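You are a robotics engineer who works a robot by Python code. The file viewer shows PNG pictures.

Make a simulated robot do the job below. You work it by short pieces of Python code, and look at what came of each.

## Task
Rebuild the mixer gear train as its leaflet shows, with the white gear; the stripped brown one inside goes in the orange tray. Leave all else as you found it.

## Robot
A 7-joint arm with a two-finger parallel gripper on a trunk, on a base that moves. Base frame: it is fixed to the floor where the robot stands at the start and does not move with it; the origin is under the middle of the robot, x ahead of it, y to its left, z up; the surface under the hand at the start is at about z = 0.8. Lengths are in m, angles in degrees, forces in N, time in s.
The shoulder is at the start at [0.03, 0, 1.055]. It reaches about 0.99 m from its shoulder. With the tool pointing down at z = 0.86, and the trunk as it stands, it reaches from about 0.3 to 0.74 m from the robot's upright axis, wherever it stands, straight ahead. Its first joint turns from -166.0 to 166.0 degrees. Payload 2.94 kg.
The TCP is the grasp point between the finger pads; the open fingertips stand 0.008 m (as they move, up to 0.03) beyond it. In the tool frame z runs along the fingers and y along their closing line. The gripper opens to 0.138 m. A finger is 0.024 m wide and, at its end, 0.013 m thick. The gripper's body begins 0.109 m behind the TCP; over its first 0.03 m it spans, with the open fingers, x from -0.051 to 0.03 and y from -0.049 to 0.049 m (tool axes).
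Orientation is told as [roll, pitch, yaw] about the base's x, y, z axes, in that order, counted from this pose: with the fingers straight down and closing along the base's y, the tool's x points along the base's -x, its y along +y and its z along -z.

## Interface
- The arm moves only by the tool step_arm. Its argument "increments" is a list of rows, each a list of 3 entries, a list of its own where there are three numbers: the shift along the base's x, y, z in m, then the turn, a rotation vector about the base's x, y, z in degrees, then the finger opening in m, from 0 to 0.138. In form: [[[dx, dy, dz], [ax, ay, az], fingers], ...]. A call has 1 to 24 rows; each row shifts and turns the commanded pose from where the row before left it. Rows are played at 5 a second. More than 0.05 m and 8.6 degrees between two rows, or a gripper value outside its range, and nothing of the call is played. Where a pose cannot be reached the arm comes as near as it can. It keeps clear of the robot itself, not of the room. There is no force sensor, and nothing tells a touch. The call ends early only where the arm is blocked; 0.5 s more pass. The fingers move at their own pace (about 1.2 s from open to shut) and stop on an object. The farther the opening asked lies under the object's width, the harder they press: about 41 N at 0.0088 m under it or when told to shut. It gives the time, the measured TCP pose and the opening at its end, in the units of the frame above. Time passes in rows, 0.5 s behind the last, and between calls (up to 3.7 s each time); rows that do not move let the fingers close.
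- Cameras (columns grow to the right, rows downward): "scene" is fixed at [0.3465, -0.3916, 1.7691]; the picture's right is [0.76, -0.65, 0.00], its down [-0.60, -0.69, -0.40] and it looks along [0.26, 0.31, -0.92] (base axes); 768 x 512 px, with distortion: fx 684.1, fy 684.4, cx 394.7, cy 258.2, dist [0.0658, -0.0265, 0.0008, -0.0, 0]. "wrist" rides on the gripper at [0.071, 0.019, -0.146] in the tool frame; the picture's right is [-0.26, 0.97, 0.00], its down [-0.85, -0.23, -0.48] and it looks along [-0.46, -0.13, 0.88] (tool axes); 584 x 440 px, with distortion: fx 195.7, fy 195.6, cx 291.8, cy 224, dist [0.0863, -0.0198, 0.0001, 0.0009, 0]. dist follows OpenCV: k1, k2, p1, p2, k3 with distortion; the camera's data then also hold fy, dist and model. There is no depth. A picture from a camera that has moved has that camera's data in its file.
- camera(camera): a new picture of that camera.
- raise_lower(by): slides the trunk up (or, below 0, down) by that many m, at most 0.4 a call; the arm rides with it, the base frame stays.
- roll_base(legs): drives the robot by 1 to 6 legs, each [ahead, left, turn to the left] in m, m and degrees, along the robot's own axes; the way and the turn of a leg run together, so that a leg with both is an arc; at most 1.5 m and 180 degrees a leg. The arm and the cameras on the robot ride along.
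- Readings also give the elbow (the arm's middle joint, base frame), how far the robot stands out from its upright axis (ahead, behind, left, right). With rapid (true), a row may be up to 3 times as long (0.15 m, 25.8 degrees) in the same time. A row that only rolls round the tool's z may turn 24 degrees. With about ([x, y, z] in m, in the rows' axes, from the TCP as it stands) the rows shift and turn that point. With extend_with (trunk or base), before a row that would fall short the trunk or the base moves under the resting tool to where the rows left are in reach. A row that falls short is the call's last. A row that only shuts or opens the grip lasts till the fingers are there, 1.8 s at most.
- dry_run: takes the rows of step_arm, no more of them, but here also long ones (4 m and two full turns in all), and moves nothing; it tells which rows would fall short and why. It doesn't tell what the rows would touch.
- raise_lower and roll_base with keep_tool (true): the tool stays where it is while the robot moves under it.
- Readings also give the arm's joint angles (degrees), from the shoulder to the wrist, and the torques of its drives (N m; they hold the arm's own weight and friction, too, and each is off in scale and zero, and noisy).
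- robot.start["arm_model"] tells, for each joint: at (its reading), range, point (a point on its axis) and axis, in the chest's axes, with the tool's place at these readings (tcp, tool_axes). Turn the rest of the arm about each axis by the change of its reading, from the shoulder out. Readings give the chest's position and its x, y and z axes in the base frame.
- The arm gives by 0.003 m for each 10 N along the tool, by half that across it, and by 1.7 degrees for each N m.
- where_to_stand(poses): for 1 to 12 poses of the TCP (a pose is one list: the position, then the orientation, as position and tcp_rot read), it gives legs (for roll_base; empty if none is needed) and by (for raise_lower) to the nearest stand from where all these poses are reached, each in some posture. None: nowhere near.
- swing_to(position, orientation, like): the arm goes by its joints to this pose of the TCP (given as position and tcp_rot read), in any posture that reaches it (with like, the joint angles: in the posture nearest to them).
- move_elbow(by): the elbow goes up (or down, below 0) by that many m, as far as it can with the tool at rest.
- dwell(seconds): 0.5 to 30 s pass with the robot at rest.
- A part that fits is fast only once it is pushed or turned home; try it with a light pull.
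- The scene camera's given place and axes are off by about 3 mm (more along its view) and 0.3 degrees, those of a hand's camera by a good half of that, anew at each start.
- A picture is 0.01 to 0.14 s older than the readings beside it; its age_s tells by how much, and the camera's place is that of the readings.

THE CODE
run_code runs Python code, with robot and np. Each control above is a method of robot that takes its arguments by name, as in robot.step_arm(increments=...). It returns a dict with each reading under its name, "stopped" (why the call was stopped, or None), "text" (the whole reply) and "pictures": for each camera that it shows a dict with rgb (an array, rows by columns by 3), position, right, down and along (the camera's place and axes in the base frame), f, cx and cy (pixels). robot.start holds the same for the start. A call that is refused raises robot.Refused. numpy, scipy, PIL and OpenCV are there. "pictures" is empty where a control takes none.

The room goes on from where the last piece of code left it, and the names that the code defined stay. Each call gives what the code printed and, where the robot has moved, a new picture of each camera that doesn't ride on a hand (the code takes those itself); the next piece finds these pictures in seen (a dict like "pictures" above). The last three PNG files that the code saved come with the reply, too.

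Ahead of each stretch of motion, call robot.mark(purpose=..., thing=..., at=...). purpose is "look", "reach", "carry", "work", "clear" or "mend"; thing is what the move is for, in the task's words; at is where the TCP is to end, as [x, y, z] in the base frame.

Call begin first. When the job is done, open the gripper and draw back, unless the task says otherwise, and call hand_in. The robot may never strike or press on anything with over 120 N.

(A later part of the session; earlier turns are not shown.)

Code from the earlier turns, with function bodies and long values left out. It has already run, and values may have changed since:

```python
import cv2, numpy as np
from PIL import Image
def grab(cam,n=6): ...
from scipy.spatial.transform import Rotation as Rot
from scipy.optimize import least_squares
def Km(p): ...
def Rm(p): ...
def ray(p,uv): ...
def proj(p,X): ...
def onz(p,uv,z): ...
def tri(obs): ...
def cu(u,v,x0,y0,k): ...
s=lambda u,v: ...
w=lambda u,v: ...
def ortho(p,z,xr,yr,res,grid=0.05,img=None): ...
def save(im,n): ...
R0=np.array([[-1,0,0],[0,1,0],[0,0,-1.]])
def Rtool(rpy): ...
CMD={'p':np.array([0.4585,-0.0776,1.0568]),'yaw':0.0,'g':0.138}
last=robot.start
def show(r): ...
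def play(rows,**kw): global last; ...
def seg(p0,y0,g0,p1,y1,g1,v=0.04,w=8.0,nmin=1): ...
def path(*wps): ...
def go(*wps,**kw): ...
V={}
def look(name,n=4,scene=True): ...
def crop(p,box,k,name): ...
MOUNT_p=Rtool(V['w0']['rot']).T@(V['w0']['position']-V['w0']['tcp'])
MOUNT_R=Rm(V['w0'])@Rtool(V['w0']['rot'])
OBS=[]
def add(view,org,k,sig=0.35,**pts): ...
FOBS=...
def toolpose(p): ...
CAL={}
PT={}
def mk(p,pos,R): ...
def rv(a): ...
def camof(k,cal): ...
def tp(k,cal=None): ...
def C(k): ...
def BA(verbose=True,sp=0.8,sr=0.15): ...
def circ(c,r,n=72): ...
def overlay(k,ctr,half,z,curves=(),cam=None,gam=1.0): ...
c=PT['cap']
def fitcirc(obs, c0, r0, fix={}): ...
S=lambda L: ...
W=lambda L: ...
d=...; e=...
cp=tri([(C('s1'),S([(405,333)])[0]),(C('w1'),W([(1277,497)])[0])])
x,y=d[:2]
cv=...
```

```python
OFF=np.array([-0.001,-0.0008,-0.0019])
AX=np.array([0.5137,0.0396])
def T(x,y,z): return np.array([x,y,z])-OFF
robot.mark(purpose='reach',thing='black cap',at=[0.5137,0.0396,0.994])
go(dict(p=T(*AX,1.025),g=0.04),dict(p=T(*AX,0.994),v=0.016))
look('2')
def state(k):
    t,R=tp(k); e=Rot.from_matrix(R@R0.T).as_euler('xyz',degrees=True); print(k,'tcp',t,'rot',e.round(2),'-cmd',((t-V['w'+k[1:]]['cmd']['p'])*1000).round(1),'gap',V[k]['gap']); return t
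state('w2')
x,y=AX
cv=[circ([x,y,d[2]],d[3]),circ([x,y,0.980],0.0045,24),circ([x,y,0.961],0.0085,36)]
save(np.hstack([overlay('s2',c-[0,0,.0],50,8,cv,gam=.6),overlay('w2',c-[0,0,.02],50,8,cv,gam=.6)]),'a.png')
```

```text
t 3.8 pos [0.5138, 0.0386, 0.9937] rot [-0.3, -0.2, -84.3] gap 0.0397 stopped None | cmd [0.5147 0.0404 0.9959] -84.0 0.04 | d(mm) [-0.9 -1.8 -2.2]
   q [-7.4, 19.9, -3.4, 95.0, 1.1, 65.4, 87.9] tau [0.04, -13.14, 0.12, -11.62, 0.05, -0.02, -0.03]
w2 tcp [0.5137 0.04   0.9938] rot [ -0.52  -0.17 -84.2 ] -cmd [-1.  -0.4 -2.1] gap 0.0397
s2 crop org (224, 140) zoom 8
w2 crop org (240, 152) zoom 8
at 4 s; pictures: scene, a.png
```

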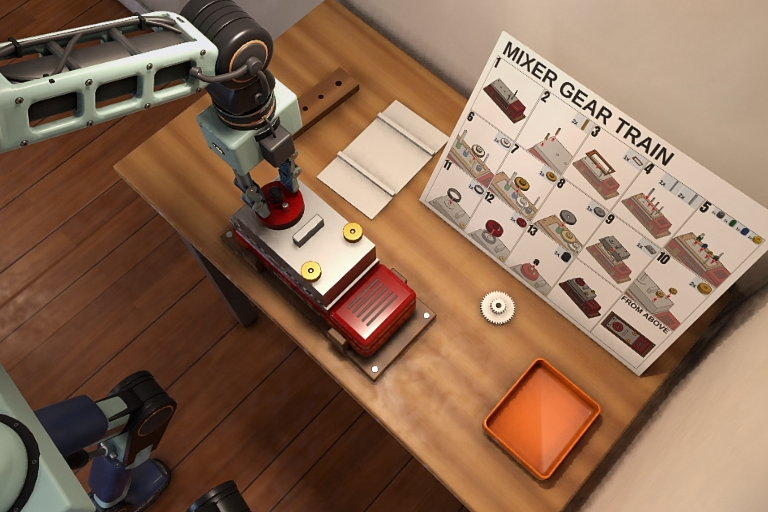

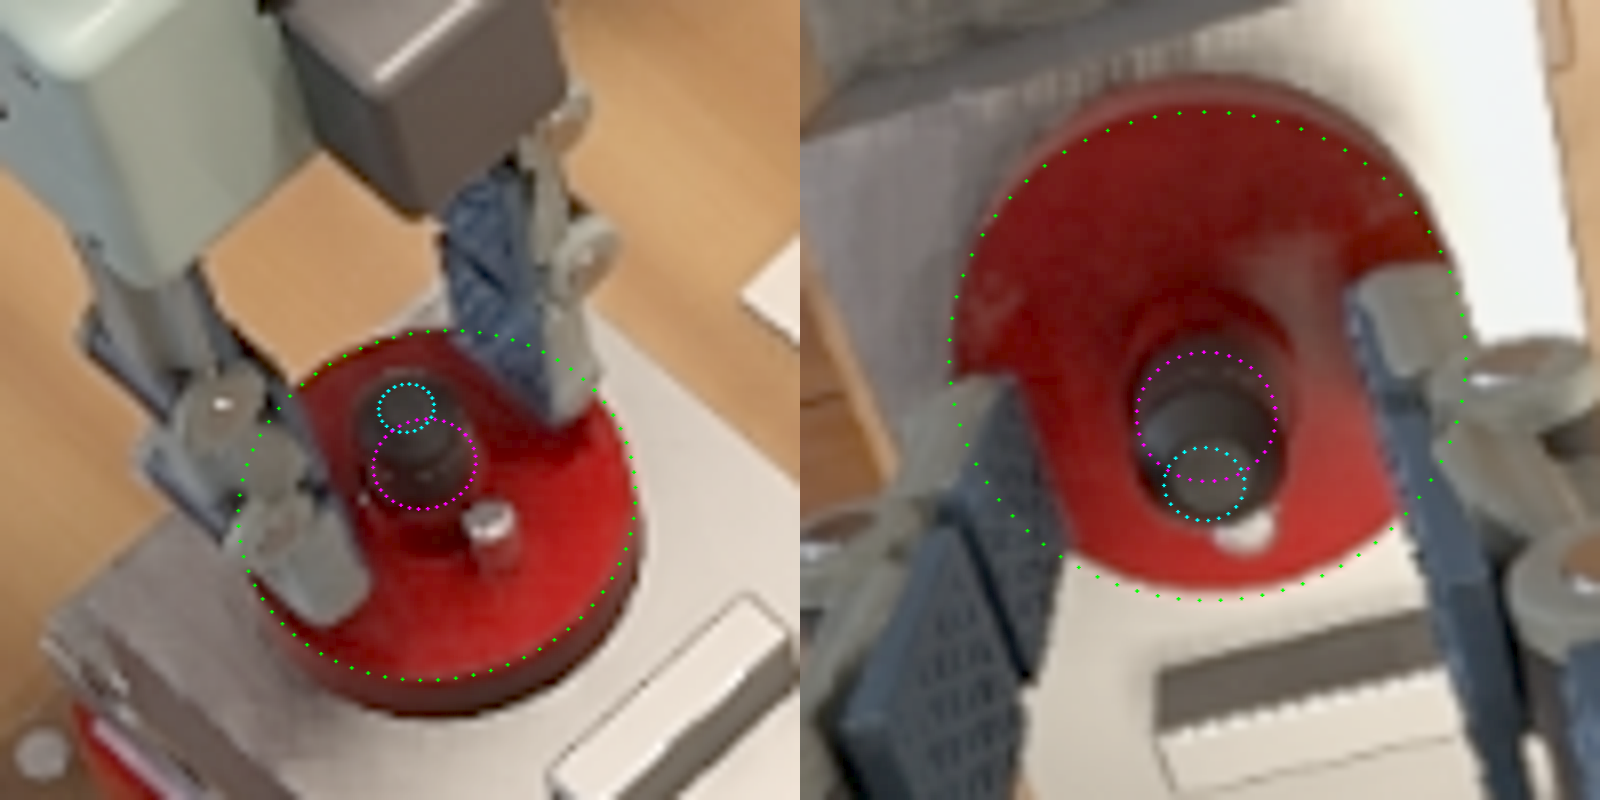

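```python
AM=robot.start['arm_model']
def fk(q):
    Tm=np.eye(4); pts=[];axs=[]
    for i in range(7):
        a=np.array(AM['axis'][i]); a=a/np.linalg.norm(a); p=np.array(AM['point'][i])
        pts.append(Tm[:3,:3]@p+Tm[:3,3]); axs.append(Tm[:3,:3]@a)
        R=Rot.from_rotvec(a*np.radians(q[i]-AM['at'][i])).as_matrix(); A=np.eye(4); A[:3,:3]=R; A[:3,3]=p-R@p; Tm=Tm@A
    t=Tm[:3,:3]@np.array(AM['tcp'])+Tm[:3,3]
    J=np.array([np.r_[np.cross(a,t-p),a] for a,p in zip(axs,pts)]).T
    return t,J
def force(r,ref):
    t,J=fk(r['joint angles']); dt=np.array(r['joint torques'])-np.array(ref['joint torques'])
    F=np.linalg.lstsq(J[:3].T,dt,rcond=None)[0]
    print('   force by hand on thing ~',F.round(1),'tau7',round(dt[6],2)); return F
robot.mark(purpose='work',thing='black cap',at=[0.5137,0.0396,0.997])
r0=go(dict(g=0.0)); look('3')
r=go(dict(d=[0,0,0.003])); force(r,r0); look('4'); state('w3'); state('w4')
save(np.vstack([np.hstack([overlay('s'+k,(274,195),50,8,cv,gam=.6),overlay('w'+k,(290,202),50,8,gam=.6)]) for k in '34']),'a.png')
```

```text
t 4.8 pos [0.5149, 0.0396, 0.9946] rot [0.1, 0.0, -84.2] gap 0.0175 stopped None | cmd [0.5147 0.0404 0.9959] -84.0 0.0 | d(mm) [ 0.2 -0.8 -1.3]
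   q [-7.3, 19.8, -3.3, 95.0, 1.3, 65.2, 87.8] tau [-0.1, -13.44, 0.06, -9.62, 0.14, 0.47, -0.07]
t 5.2 pos [0.5149, 0.0397, 0.9946] rot [0.1, 0.0, -84.2] gap 0.0175 stopped None | cmd [0.5147 0.0404 0.9989] -84.0 0.0 | d(mm) [ 0.2 -0.7 -4.3]
   q [-7.3, 19.7, -3.3, 95.1, 1.2, 65.3, 87.9] tau [-0.55, -16.21, 0.42, -13.43, 0.34, 0.86, -0.02]
   force by hand on thing ~ [2.1 1.1 6.5] tau7 0.05
w3 tcp [0.5131 0.0404 0.9957] rot [ -0.25  -0.05 -84.12] -cmd [-1.6 -0.  -0.2] gap 0.0175
w4 tcp [0.5132 0.0404 0.9958] rot [ -0.29  -0.11 -84.14] -cmd [-1.5  0.  -3.1] gap 0.0175
s3 crop org (224, 145) zoom 8
w3 crop org (240, 152) zoom 8
s4 crop org (224, 145) zoom 8
w4 crop org (240, 152) zoom 8
at 5 s; pictures: scene, a.png
```

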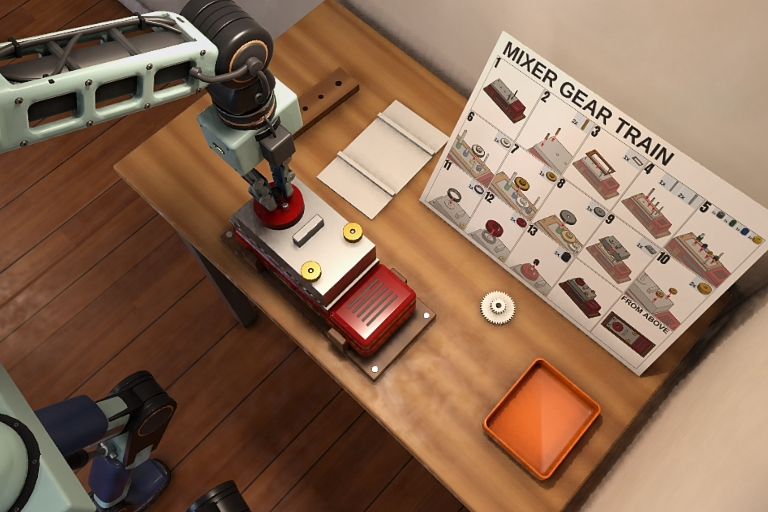

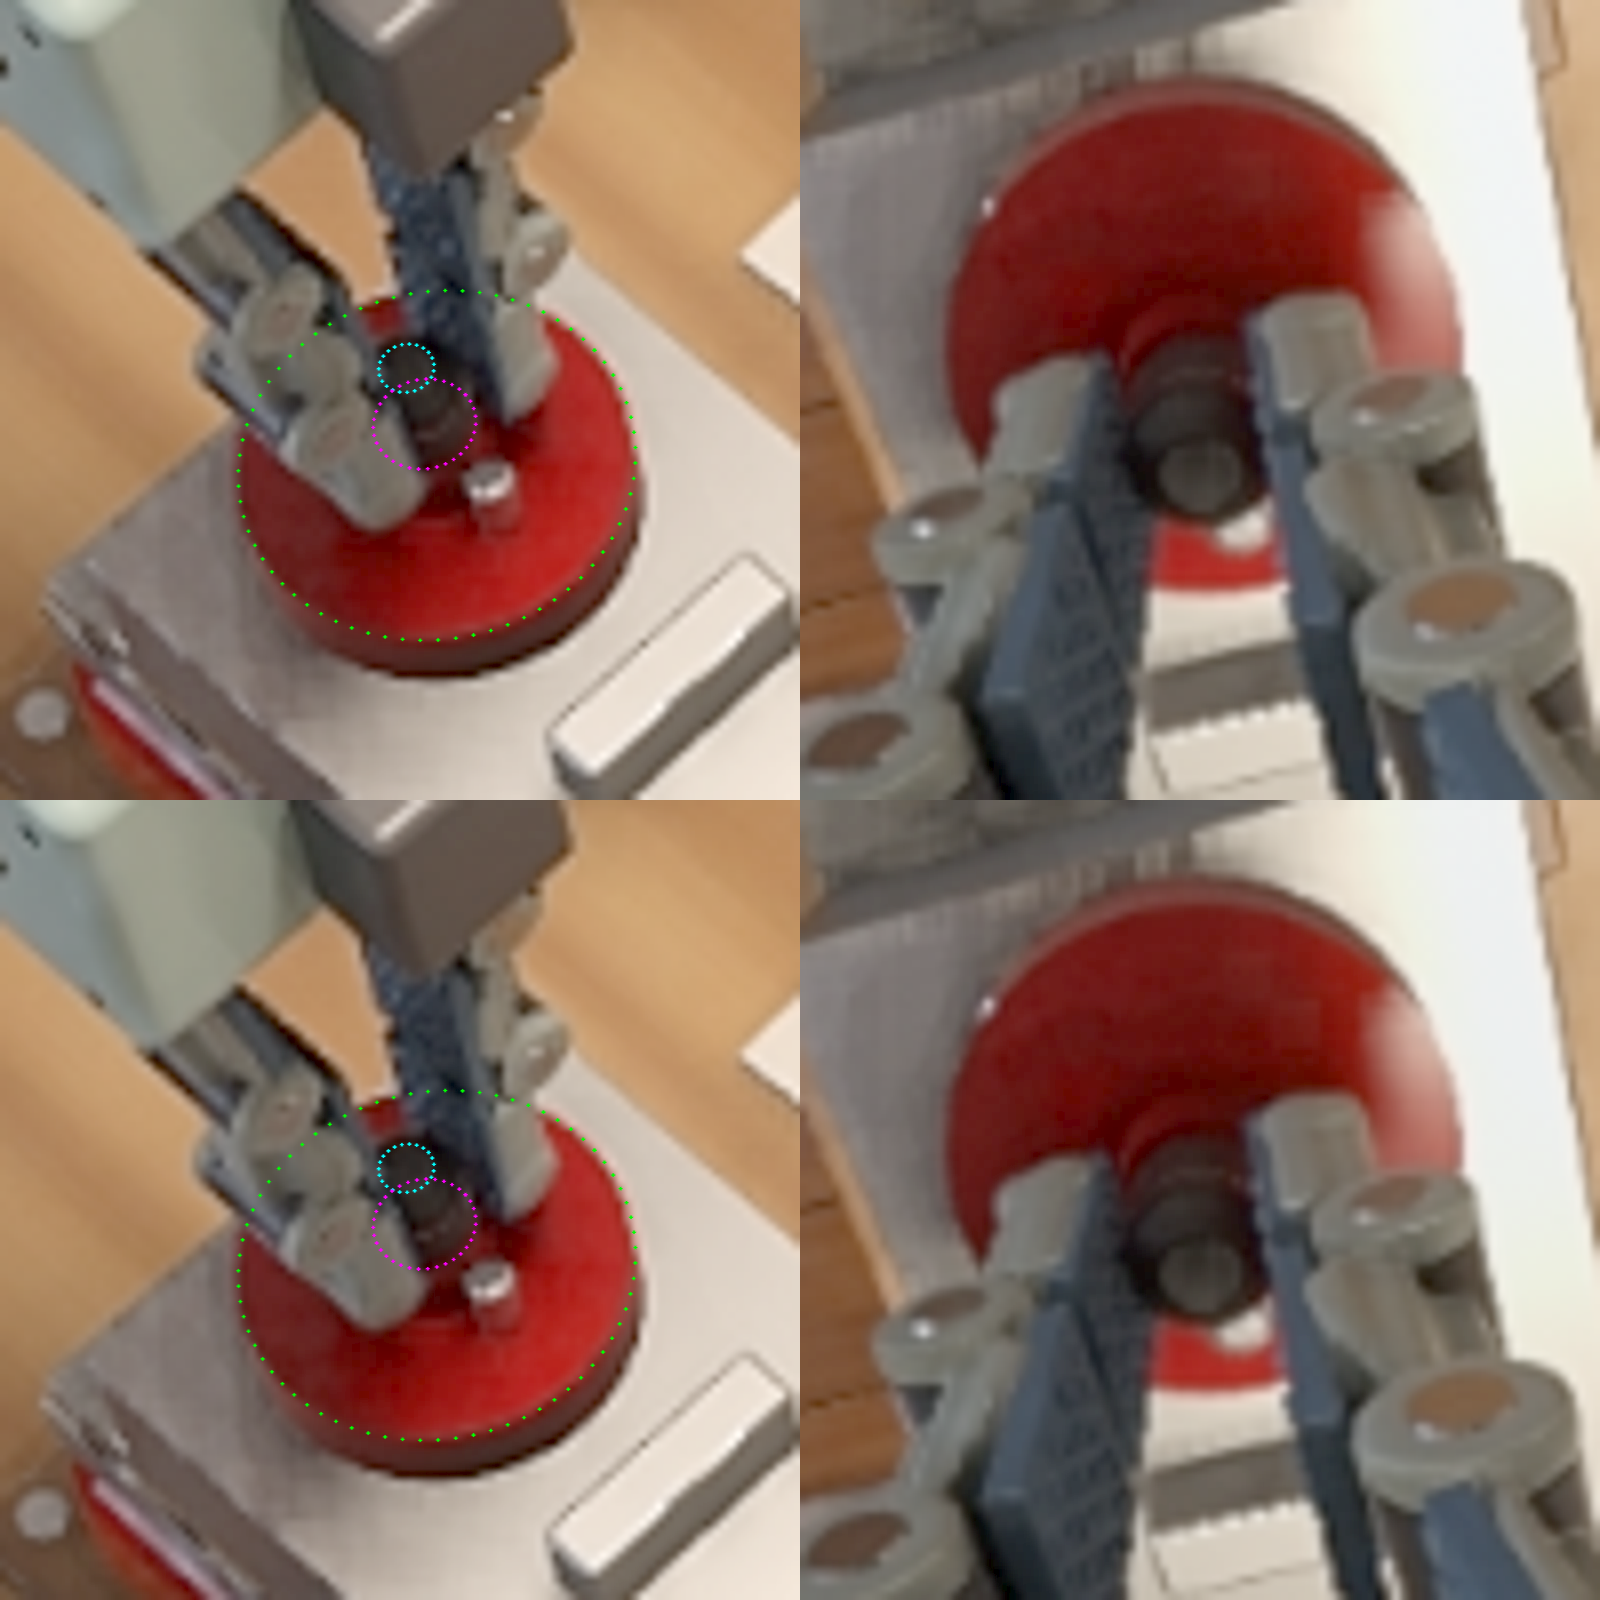

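```python
for i in range(2):
    r=go(dict(d=[0,0,0.0025])); F=force(r,r0)
    if r['position'][2]-r0['position'][2]>0.002: break
look('5'); state('w5')
save(np.vstack([np.hstack([overlay('s'+k,(274,195),50,8,cv,gam=.6),overlay('w'+k,(290,202),50,8,gam=.6)]) for k in '5']),'a.png')
```

```text
t 5.8 pos [0.5146, 0.0399, 0.9985] rot [0.1, 0.0, -84.2] gap 0.0175 stopped None | cmd [0.5147 0.0404 1.0014] -84.0 0.0 | d(mm) [-0.1 -0.5 -2.9]
   q [-7.3, 19.5, -3.3, 94.5, 1.3, 66.1, 87.8] tau [0.02, -13.43, 0.49, -11.86, 0.24, 0.17, -0.09]
   force by hand on thing ~ [3.9 0.7 0.4] tau7 -0.02
w5 tcp [0.5136 0.0394 1.0004] rot [ -0.22   0.   -84.11] -cmd [-1.1 -1.  -1. ] gap 0.0175
s5 crop org (224, 145) zoom 8
w5 crop org (240, 152) zoom 8
at 6 s; pictures: scene, a.png
```

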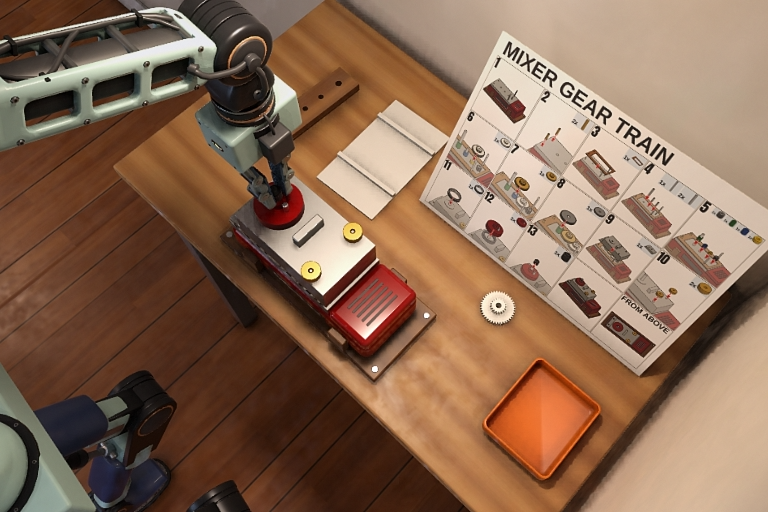

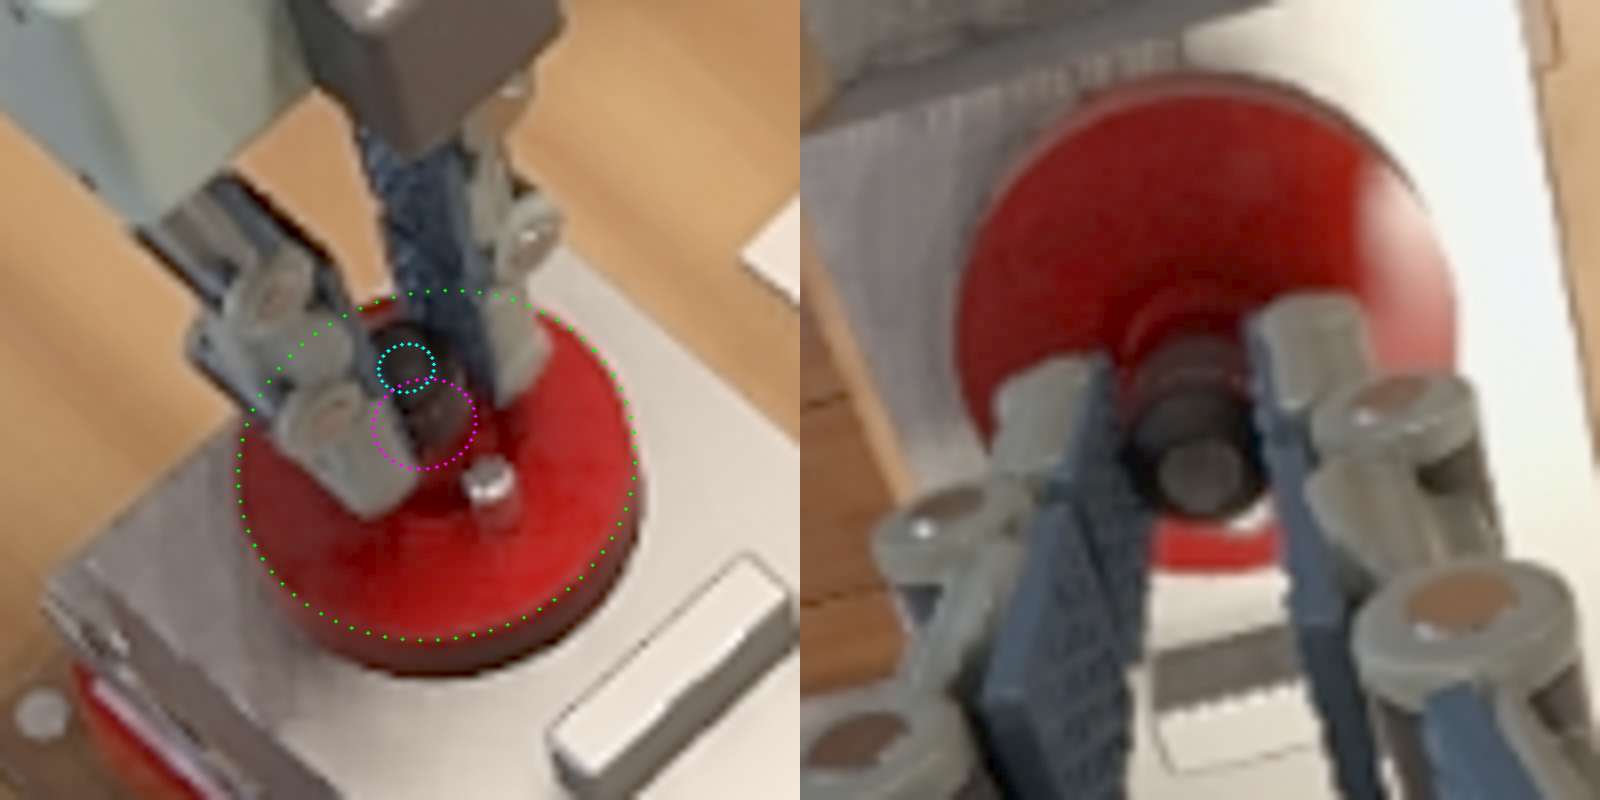

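```python
GR={'cap':dict(p=np.array([0.5147,0.0404,0.9959]),yaw=-84)}
robot.mark(purpose='carry',thing='black cap',at=[0.475,0.315,0.835])
go(dict(d=[0,0,0.03],v=0.02),dict(p=T(0.505,0.09,1.035)),dict(p=T(0.49,0.17,1.01)),dict(p=T(0.477,0.28,0.92)),dict(p=T(0.475,0.315,0.865)))
look('6'); state('w6')
crop(V['w6'],(0,0,584,440),2,'a.png'); crop(V['s6'],(100,60,400,300),5,'b.png')
save(np.hstack([overlay('s6',tp('w6')[0]-[0,0,.03],50,8,gam=.6),overlay('w6',(290,202),50,8,gam=.6)]),'c.png')
```

```text
t 8.9 pos [0.476, 0.3143, 0.8643] rot [0.1, 0.0, -84.2] gap 0.0175 stopped None | cmd [0.476  0.3158 0.8669] -84.0 0.0 | d(mm) [-0.  -1.5 -2.6]
   q [-33.5, 37.6, 2.5, 89.4, -1.9, 53.1, 120.8] tau [0.5, -16.37, 0.83, -10.22, 0.21, -0.05, -0.11]
w6 tcp [0.4752 0.3169 0.865 ] rot [ -0.2    0.14 -84.15] -cmd [-0.8  1.1 -1.9] gap 0.0175
s6 crop org (114, 82) zoom 8
w6 crop org (240, 152) zoom 8
at 9 s; pictures: scene, a.png, b.png, c.png
```

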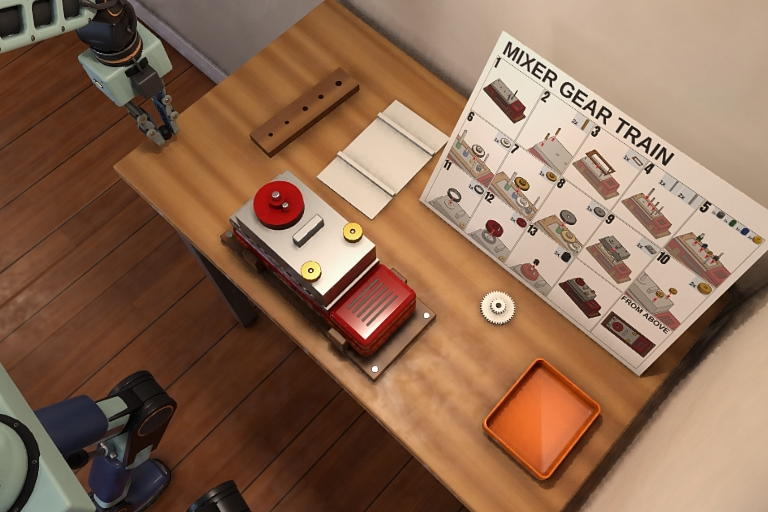

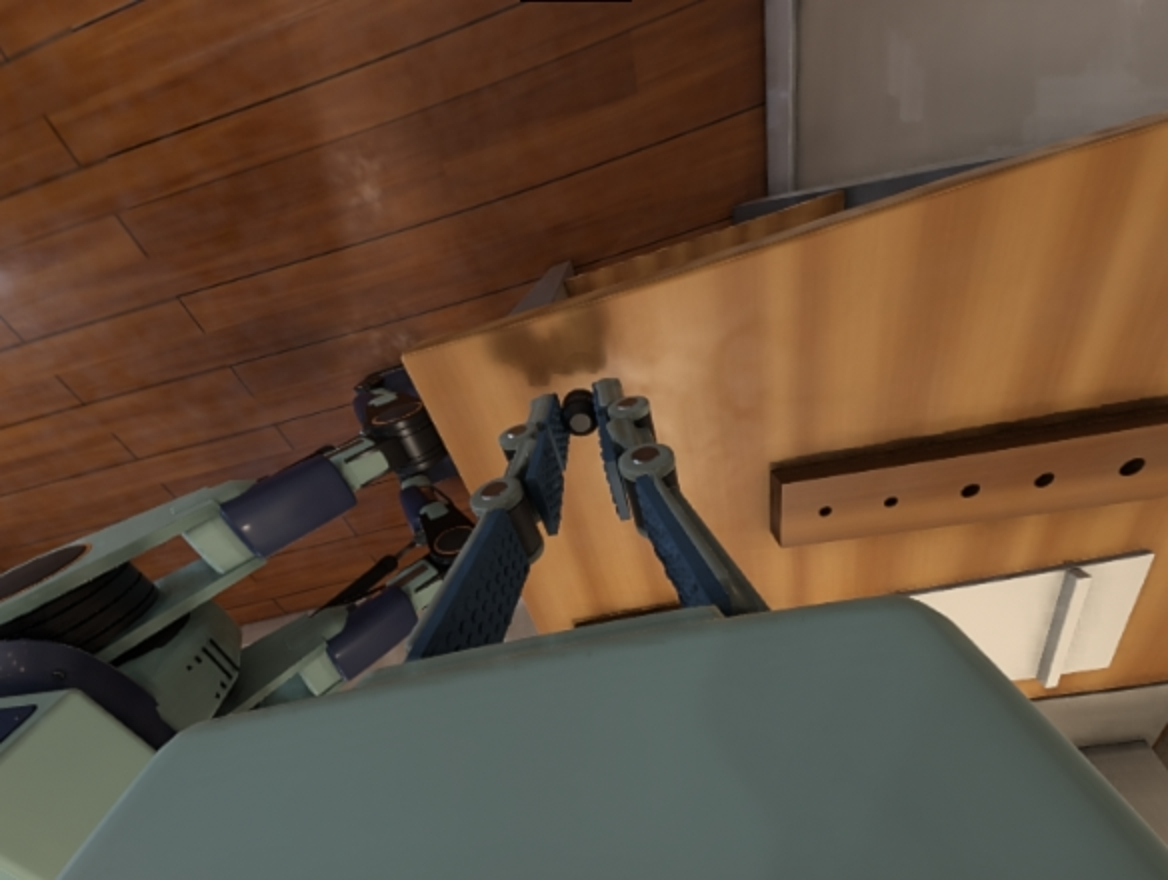

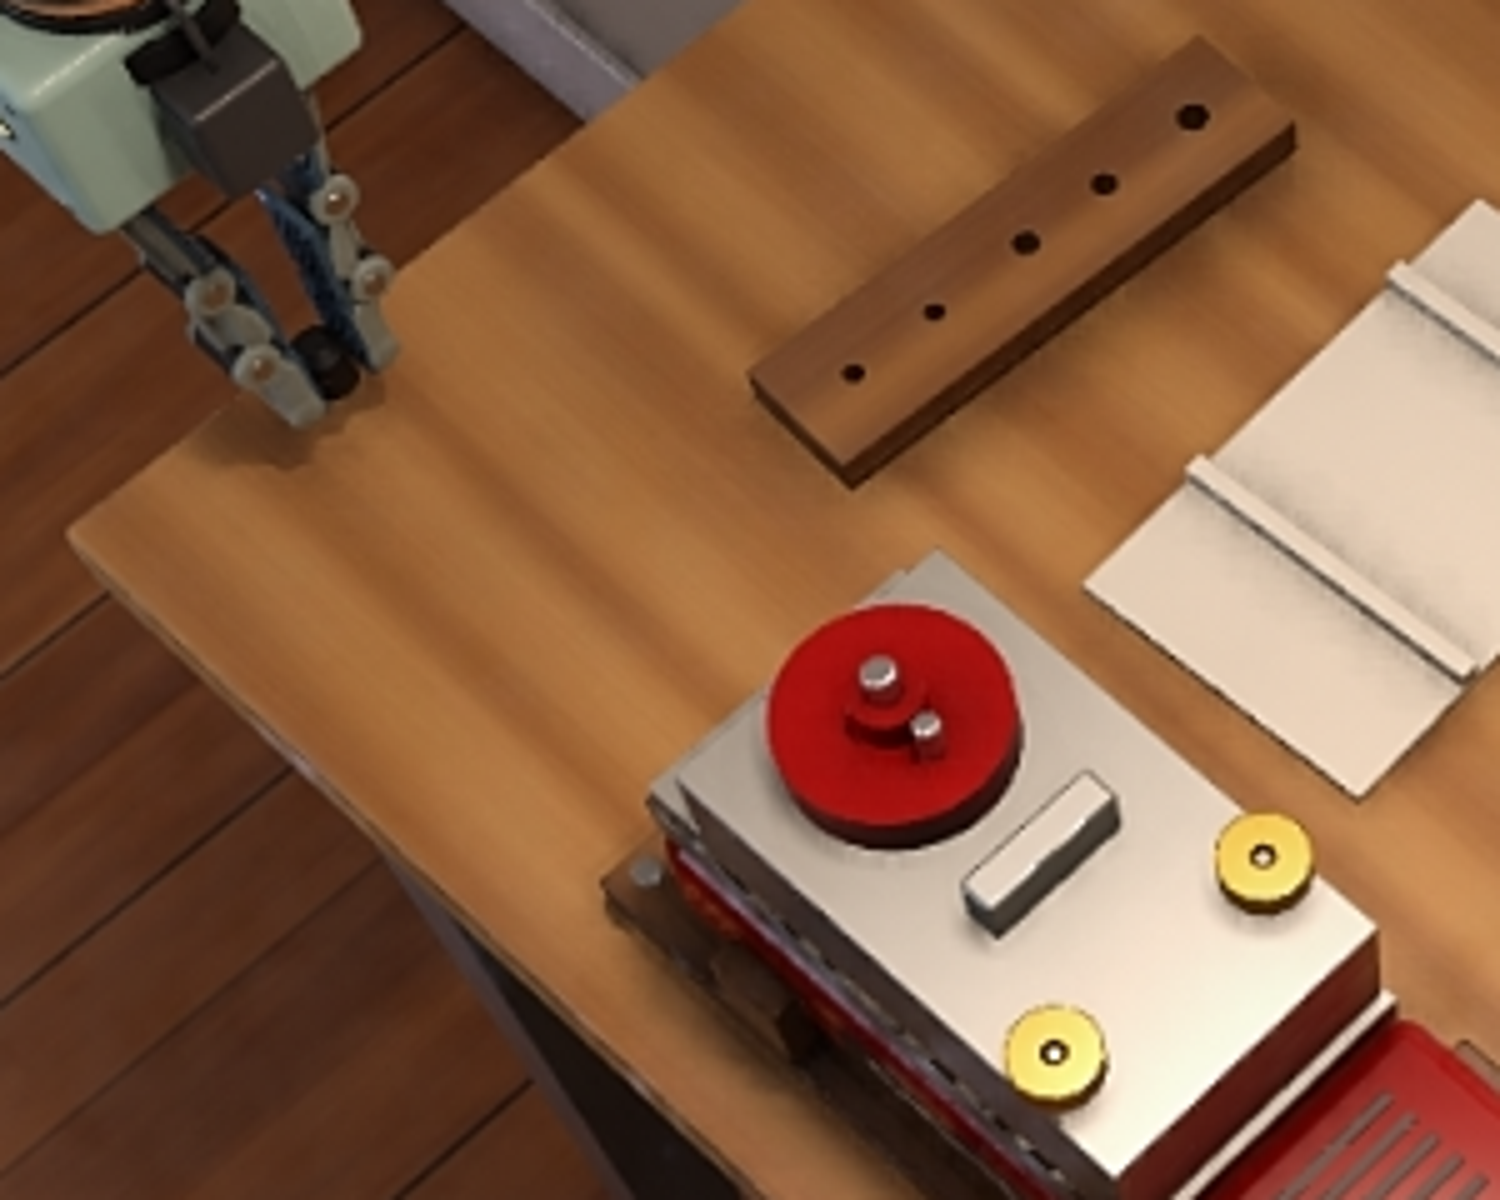

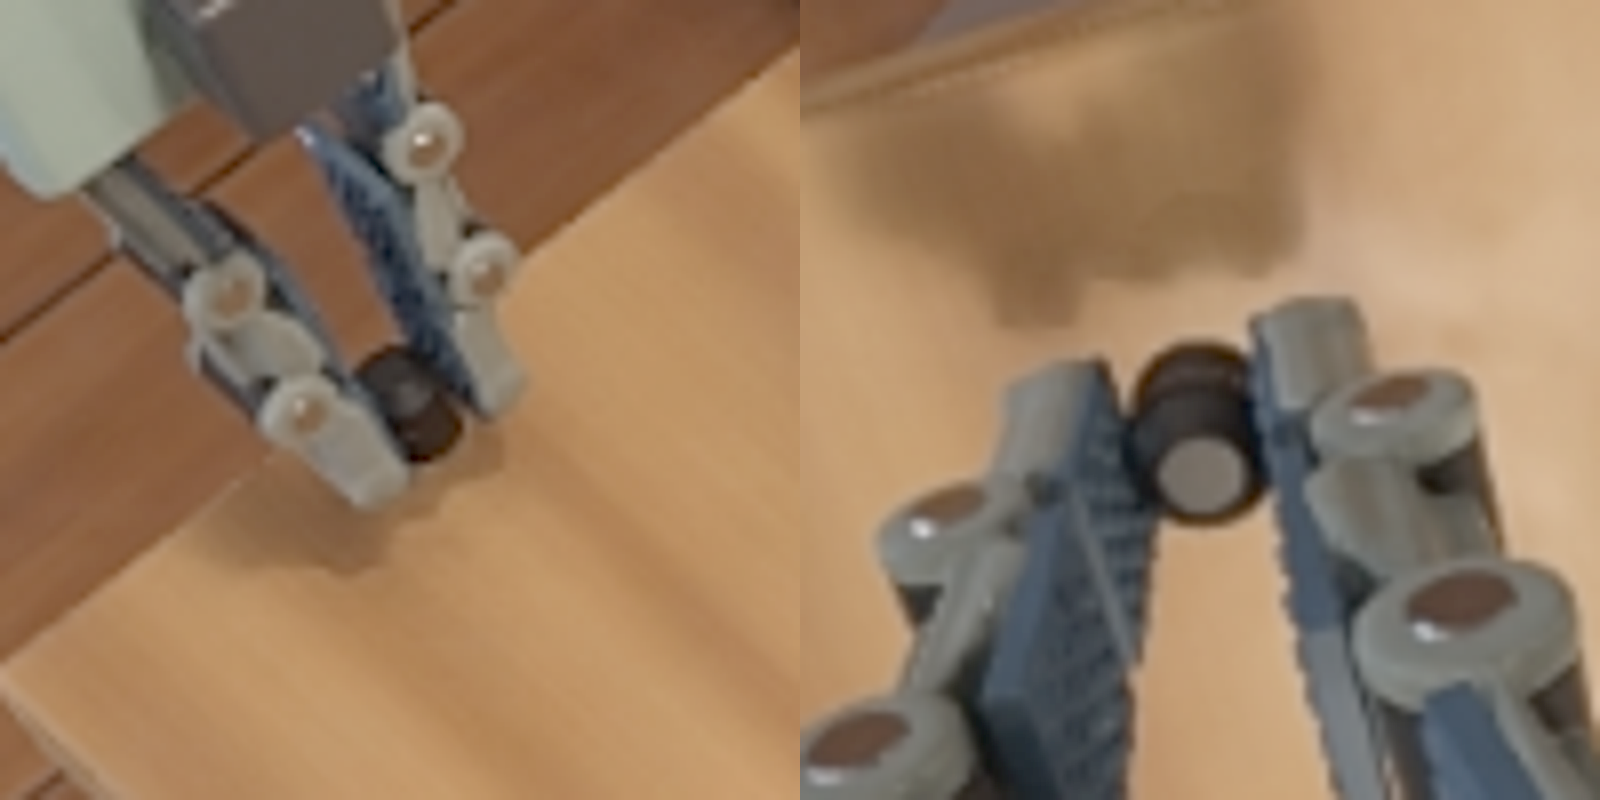

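```python
def blob(k,uv,rad=4,dark=True,ch=None):
    im=V[k]['f32'].mean(2) if ch is None else V[k]['f32'][...,ch]
    uv=np.array(uv,float)
    for it in range(4):
        x0,y0=int(round(uv[0])),int(round(uv[1])); R=int(rad+2)
        sub=im[y0-R:y0+R+1,x0-R:x0+R+1]; yy,xx=np.mgrid[y0-R:y0+R+1,x0-R:x0+R+1]; rr=np.hypot(xx-uv[0],yy-uv[1])
        bg=np.median(sub[(rr>rad)&(rr<rad+1.5)]); w_=(bg-sub) if dark else (sub-bg); w_=np.clip(w_-0.2*w_[rr<=rad].max(),0,None)*(rr<=rad)
        uv=np.array([(w_*xx).sum(),(w_*yy).sum()])/w_.sum()
    return uv
def addraw(view,sig=0.25,**pts):
    for n,uv in pts.items():
        OBS[:]=[o for o in OBS if not(o[0]==view and o[1]==n)]; OBS.append((view,n,np.array(uv,float),sig))
OBS[:]=[o for o in OBS if not(o[0]=='s1' and o[1]=='h2')]
for n,a,b,rd in zip(['h1','h2','h3','h4','h5'],[(853,373),(934,312),(1025,243),(1104,184),(1192,117)],[(825,511),(891,502),(970,490),(1044,480),(1131,466)],[4,4,6,6,8]):
    addraw('s6',**{n:blob('s6',cu(*a,100,60,5),4)}); addraw('w6',**{n:blob('w6',cu(*b,0,0,2),rd)})
add('s6',(100,60),5,tabNL=(67,533),blkNR=(848,463),blkNL=(749,374),blkNRb=(852,489))
add('w6',(0,0),2,sig=0.6,tabNL=(402,355),matFL=(1154,551),blkNR=(782,547),blkNL=(781,484))
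add('w0',(0,0),2,sig=0.7,tabNL=(1128,42))
add('w1',(310,0),6,blkNRb=(105,222))
FOBS+=[('w6',1,1,cu(1246-800,318,240,152,8)),('w6',1,-1,cu(1103-800,358,240,152,8)),('s6',-1,1,cu(490,424,114,82,8))]
BA()
t,Rt=tp('w6'); state('w6')
ct=tri([(C('s6'),cu(399,378,114,82,8)),(C('w6'),cu(1202-800,474,240,152,8))]); print(ct,Rt.T@(ct[0]-t))
x,y,z=ct[0]
cv=[circ([x,y,z],0.0045,24),circ([x,y,z-0.019],0.0085,36)]
save(np.hstack([overlay('s6',(164,132),25,16,cv,gam=.6),overlay('w6',(290,202),25,16,cv,gam=.6)]),'c.png')
```

```text
rms 0.1608718689831312 tipz {'w0': (0.1382, np.float64(8.0)), 'w1': (0.0499, np.float64(29.4)), 'w6': (0.0175, np.float64(29.3))} [12.2069  0.3369]
s [-1.64 -3.83  2.71 -0.34  0.15 -0.17]
m [ 0.18  1.51  0.39 -0.04  0.02 -0.03]
w0 [ 0.06  0.49 -0.28  0.04 -0.04  0.03]
w1 [ 0.12  0.51  0.27  0.07  0.08 -0.02]
w6 [-0.07 -0.82 -0.05 -0.04 -0.03  0.02]
matNL [0.6192 0.1148 0.8002]
matNR [ 0.6364 -0.0035  0.8024]
matFL [0.8162 0.1455 0.8014]
matFR [0.8337 0.0272 0.8024]
leafBL [ 0.7163 -0.0269  0.8044]
nutF [ 0.5629 -0.058   0.9456]
nutN [ 0.486  -0.0661  0.9442]
covFR [ 0.5768 -0.0884  0.9306]
covNR [ 0.4788 -0.0986  0.9291]
scrNL [0.45   0.115  0.8146]
pin [0.5154 0.0241 0.9608]
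cap [0.514  0.0405 0.9776]
hNR [ 0.4974 -0.0246  0.9505]
hFR [ 0.5444 -0.0192  0.9471]
hFL [ 0.5434 -0.0083  0.9478]
hNL [ 0.4967 -0.0137  0.9493]
white [ 0.6844 -0.2393  0.8127]
h1 [0.6072 0.2191 0.815 ]
covNL [0.4612 0.0727 0.9283]
h2 [0.6422 0.221  0.815 ]
scrNR [ 0.4833 -0.1937  0.8161]
h3 [0.6819 0.223  0.8151]
h4 [0.7167 0.2248 0.8152]
h5 [0.7568 0.2267 0.8151]
tabNL [0.3818 0.3473 0.7958]
blkNR [0.5852 0.1931 0.8142]
blkNL [0.5815 0.2419 0.8138]
blkNRb [0.584  0.1935 0.7994]
w6 tcp [0.4751 0.3161 0.8649] rot [ -0.18   0.09 -84.14] -cmd [-0.9  0.3 -2. ] gap 0.0175
(array([0.4752, 0.3157, 0.8476]), [array([-0.5 ,  0.28]), array([0.34, 0.01])]) [-0.0004  0.0002  0.0173]
s6 crop org (139, 107) zoom 16
w6 crop org (265, 177) zoom 16
at 9 s; pictures: c.png
```

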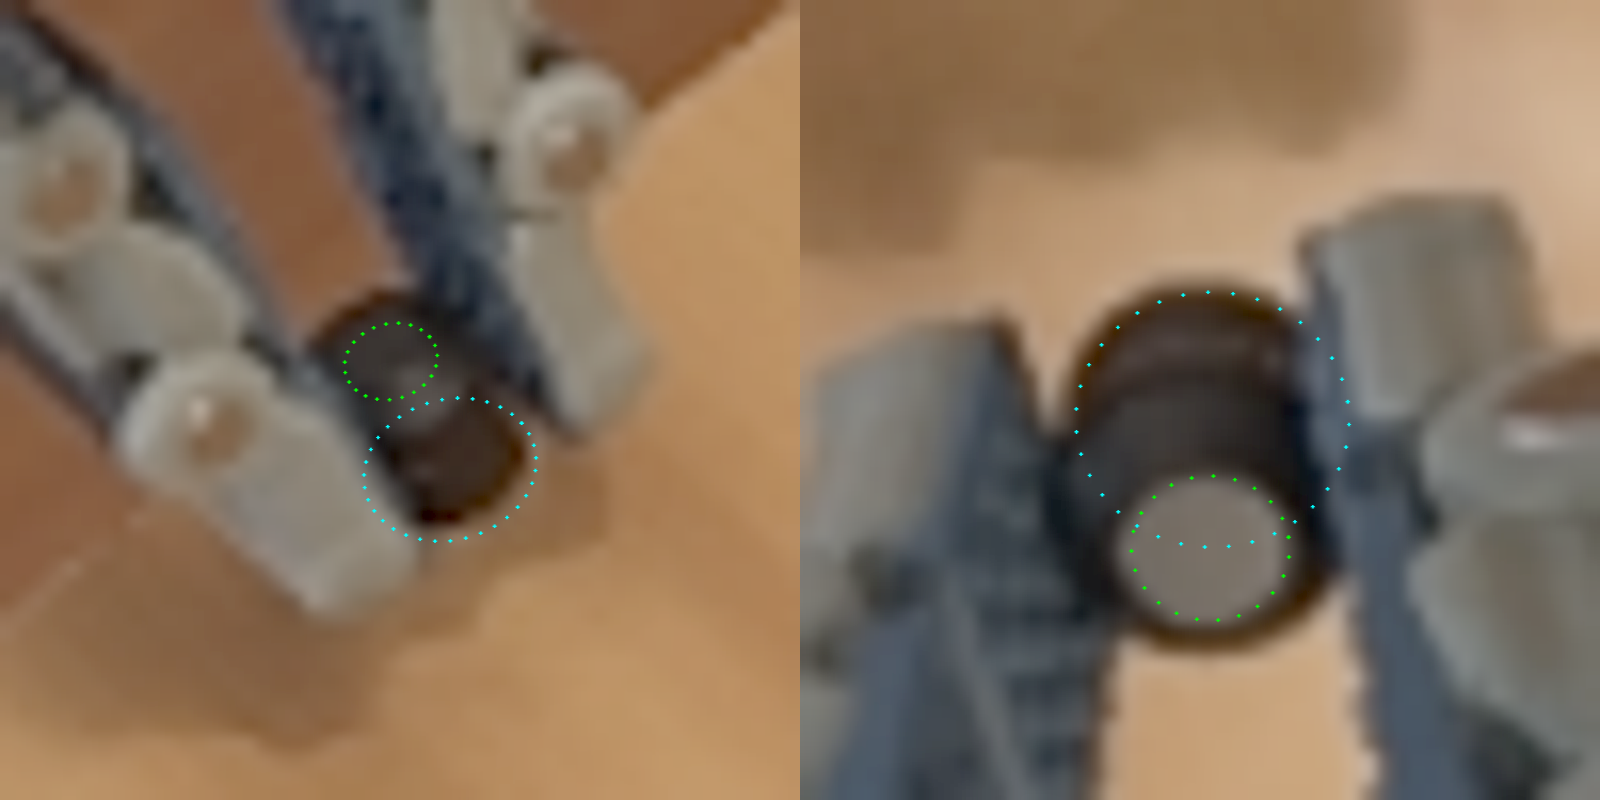

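```python
ra=last
r=go(dict(p=T(0.475,0.315,0.840),v=0.0125),dict(p=T(0.475,0.315,0.8345),v=0.003)); force(r,ra)
look('7'); state('w7')
```

```text
t 10.1 pos [0.4764, 0.3153, 0.8355] rot [0.1, 0.0, -84.2] gap 0.0175 stopped None | cmd [0.476  0.3158 0.8364] -84.0 0.0 | d(mm) [ 0.4 -0.5 -0.9]
   q [-33.6, 40.2, 2.2, 90.2, -1.8, 49.7, 120.6] tau [0.15, -16.79, 0.54, -10.66, 0.05, 0.08, 0.02]
   force by hand on thing ~ [0.1 0.1 0.8] tau7 0.13
w7 tcp [0.4758 0.3154 0.8357] rot [ -0.25   0.05 -84.11] -cmd [-0.2 -0.4 -0.7] gap 0.0175
at 10 s; pictures: scene
```

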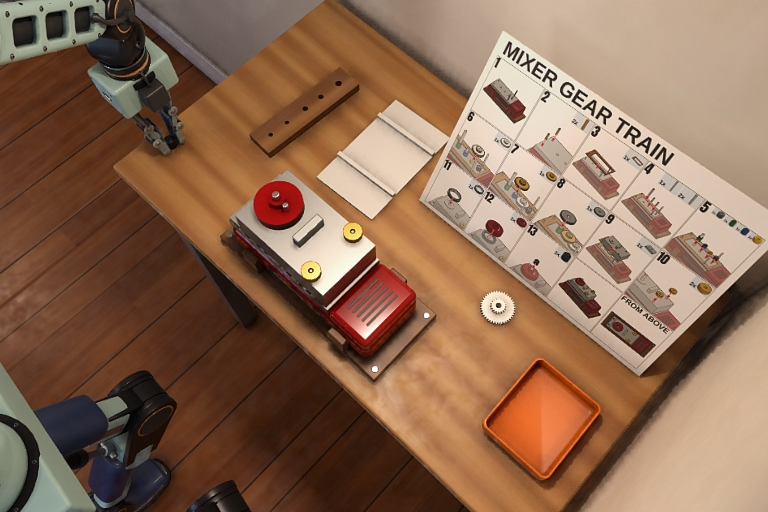

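```python
ra=last
r=go(dict(d=[0,0,-0.0015])); force(r,ra)
look('8'); state('w8')
def flow(a,b,box):
    x0,y0,x1,y1=box; A=V[a]['f32'].mean(2).astype(np.float32);B=V[b]['f32'].mean(2).astype(np.float32)
    M=np.float32([[1,0,x0],[0,1,y0]])
    cc,M=cv2.findTransformECC(A[y0:y1,x0:x1],B,M,cv2.MOTION_TRANSLATION,(3,100,1e-6),None,1); return (M[:,2]-[x0,y0]).round(2),round(cc,3)
print(flow('w7','w8',(400,230,560,330)),flow('s7','s8',(130,110,180,150)))
```

```text
t 10.4 pos [0.4765, 0.316, 0.8335] rot [0.1, 0.0, -84.2] gap 0.0175 stopped None | cmd [0.476  0.3158 0.8349] -84.0 0.0 | d(mm) [ 0.5  0.2 -1.4]
   q [-33.7, 40.2, 2.2, 90.3, -1.8, 49.5, 120.8] tau [0.0, -16.96, 0.07, -10.23, -0.02, -0.07, 0.01]
   force by hand on thing ~ [-0.3 -0.6  0.3] tau7 -0.01
w8 tcp [0.4764 0.3182 0.8339] rot [ -0.23   0.04 -84.12] -cmd [ 0.4  2.4 -1. ] gap 0.0175
(array([1.25, 0.88]), 0.997) (array([-0.36,  0.37]), 0.976)
at 10 s; pictures: scene
```

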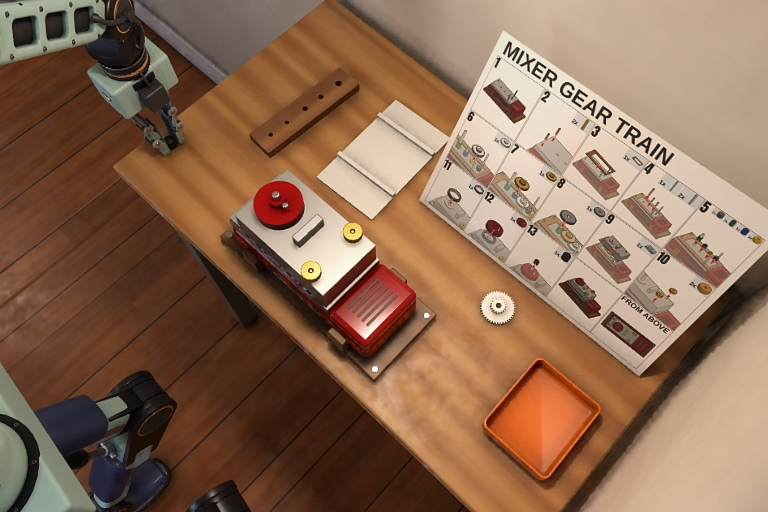

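```python
ra=last
r=go(dict(d=[0,0,-0.002])); force(r,ra)
look('9'); state('w9')
print(flow('w8','w9',(400,230,560,330)),flow('s8','s9',(130,110,180,150)))
save(np.hstack([overlay('s9',(166,142),25,16,gam=.6),overlay('w9',(290,202),25,16,gam=.6)]),'c.png')
```

```text
t 11.1 pos [0.4763, 0.3146, 0.833] rot [-0.1, 0.0, -84.1] gap 0.0175 stopped None | cmd [0.476  0.3158 0.8329] -84.0 0.0 | d(mm) [ 0.3 -1.2  0.1]
   q [-33.6, 40.4, 2.3, 90.4, -1.7, 49.3, 120.6] tau [0.33, -15.98, 0.25, -9.73, -0.03, -0.2, -0.04]
   force by hand on thing ~ [ 0.2  0.  -1.9] tau7 -0.05
w9 tcp [0.4757 0.3157 0.8334] rot [ -0.36   0.18 -84.1 ] -cmd [-0.3 -0.1  0.5] gap 0.0175
(array([1.46, 0.97]), 0.993) (array([0.55, 1.02]), 0.958)
s9 crop org (141, 117) zoom 16
w9 crop org (265, 177) zoom 16
at 11 s; pictures: scene, c.png
```

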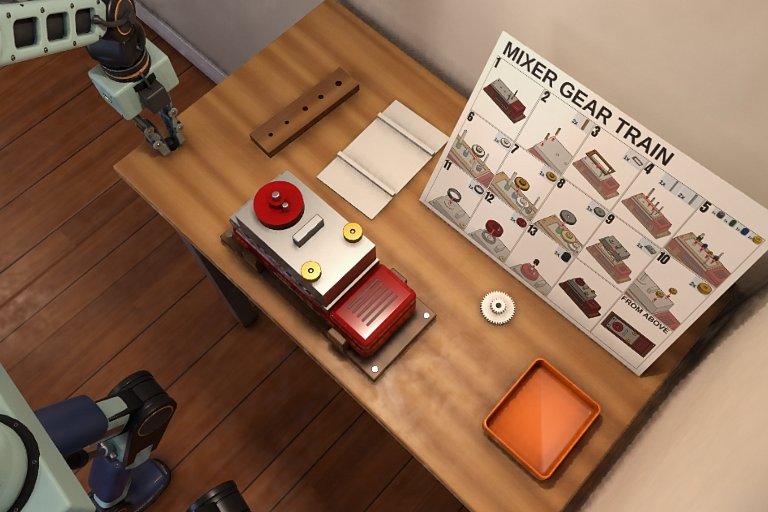

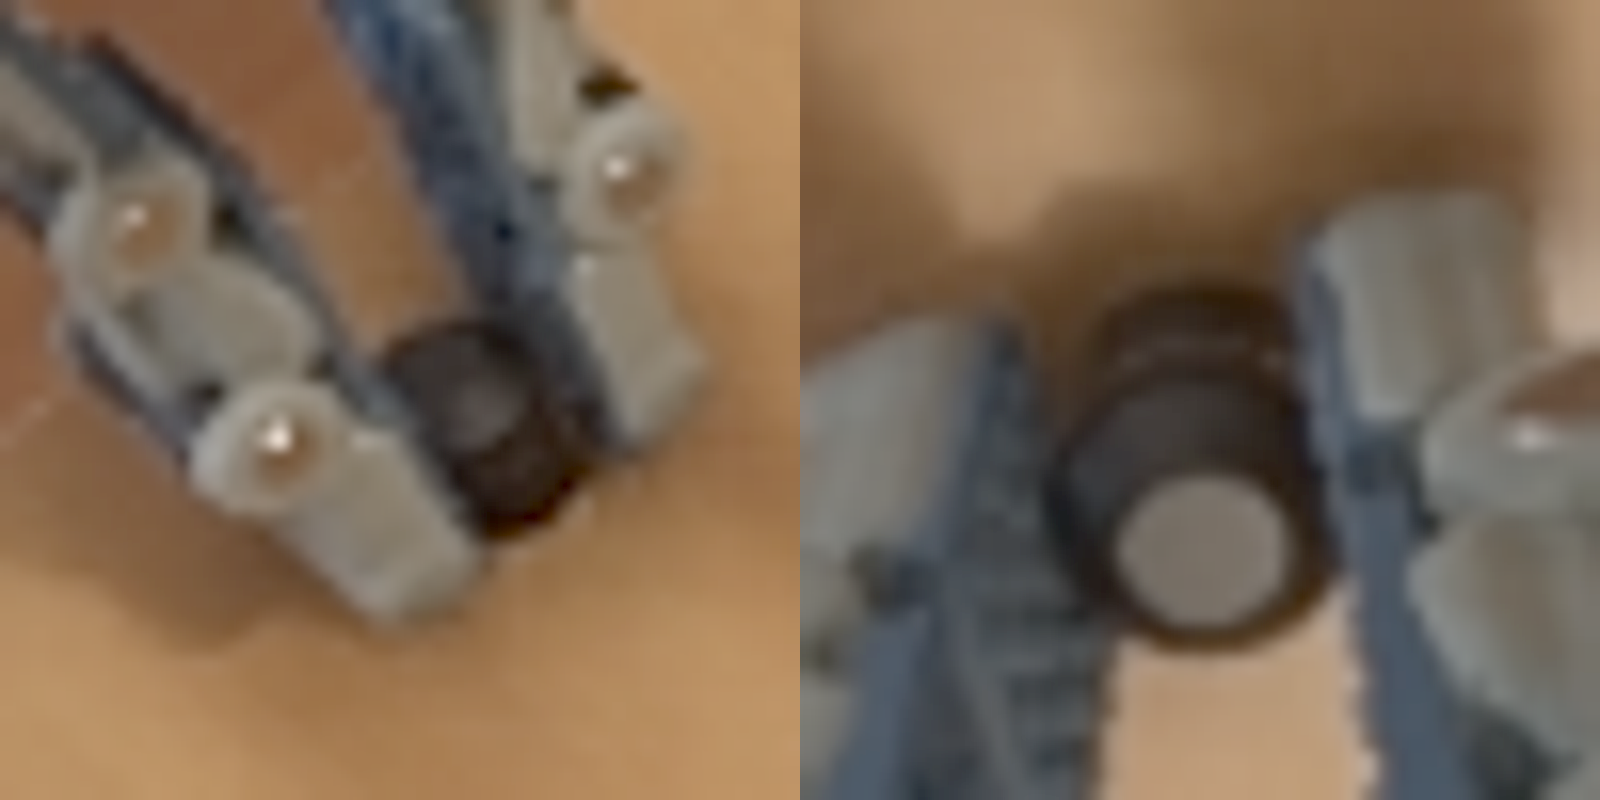

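```python
PK={'cap':dict(p=CMD['p']+[0,0,0.0005],yaw=-84)}
robot.mark(purpose='clear',thing='black cap',at=[0.475,0.315,0.87])
go(dict(g=0.04))
look('10',scene=True)
AXc=np.array([0.5147,0.0404])
robot.mark(purpose='reach',thing='red disc',at=[0.514,0.040,0.979])
go(dict(d=[0,0,0.035]),dict(p=[0.483,0.25,0.95]),dict(p=[0.498,0.15,1.015]),dict(p=[0.511,0.065,1.028]),dict(p=[*AXc,1.018]),dict(p=[*AXc,0.9808],v=0.02))
look('11'); state('w11')
save(np.vstack([np.hstack([overlay('s11',(166,142),25,16,gam=.6),overlay('w10',(290,202),25,16,gam=.6)]),np.hstack([overlay('s11',(274,195),50,8,gam=.6),overlay('w11',(290,202),50,8,gam=.6)])]),'c.png')
```

```text
t 11.8 pos [0.476, 0.3156, 0.8305] rot [-0.1, 0.0, -84.1] gap 0.0396 stopped None | cmd [0.476  0.3158 0.8329] -84.0 0.04 | d(mm) [ 0.  -0.2 -2.4]
   q [-33.5, 40.4, 2.3, 90.4, -1.8, 49.2, 120.6] tau [0.23, -17.59, 0.18, -9.97, 0.12, 0.0, 0.01]
t 15.0 pos [0.5122, 0.0398, 0.9784] rot [-0.1, 0.0, -84.1] gap 0.0396 stopped None | cmd [0.5147 0.0404 0.9808] -84.0 0.04 | d(mm) [-2.5 -0.6 -2.4]
   q [-7.5, 20.5, -3.5, 96.7, 1.5, 63.0, 87.7] tau [0.04, -12.93, -0.01, -11.31, 0.12, -0.09, -0.03]
w11 tcp [0.5111 0.0404 0.98  ] rot [ -0.41   0.07 -84.13] -cmd [-3.6  0.  -0.8] gap 0.0396
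s11 crop org (141, 117) zoom 16
w10 crop org (265, 177) zoom 16
s11 crop org (224, 145) zoom 8
w11 crop org (240, 152) zoom 8
at 15 s; pictures: scene, c.png
```

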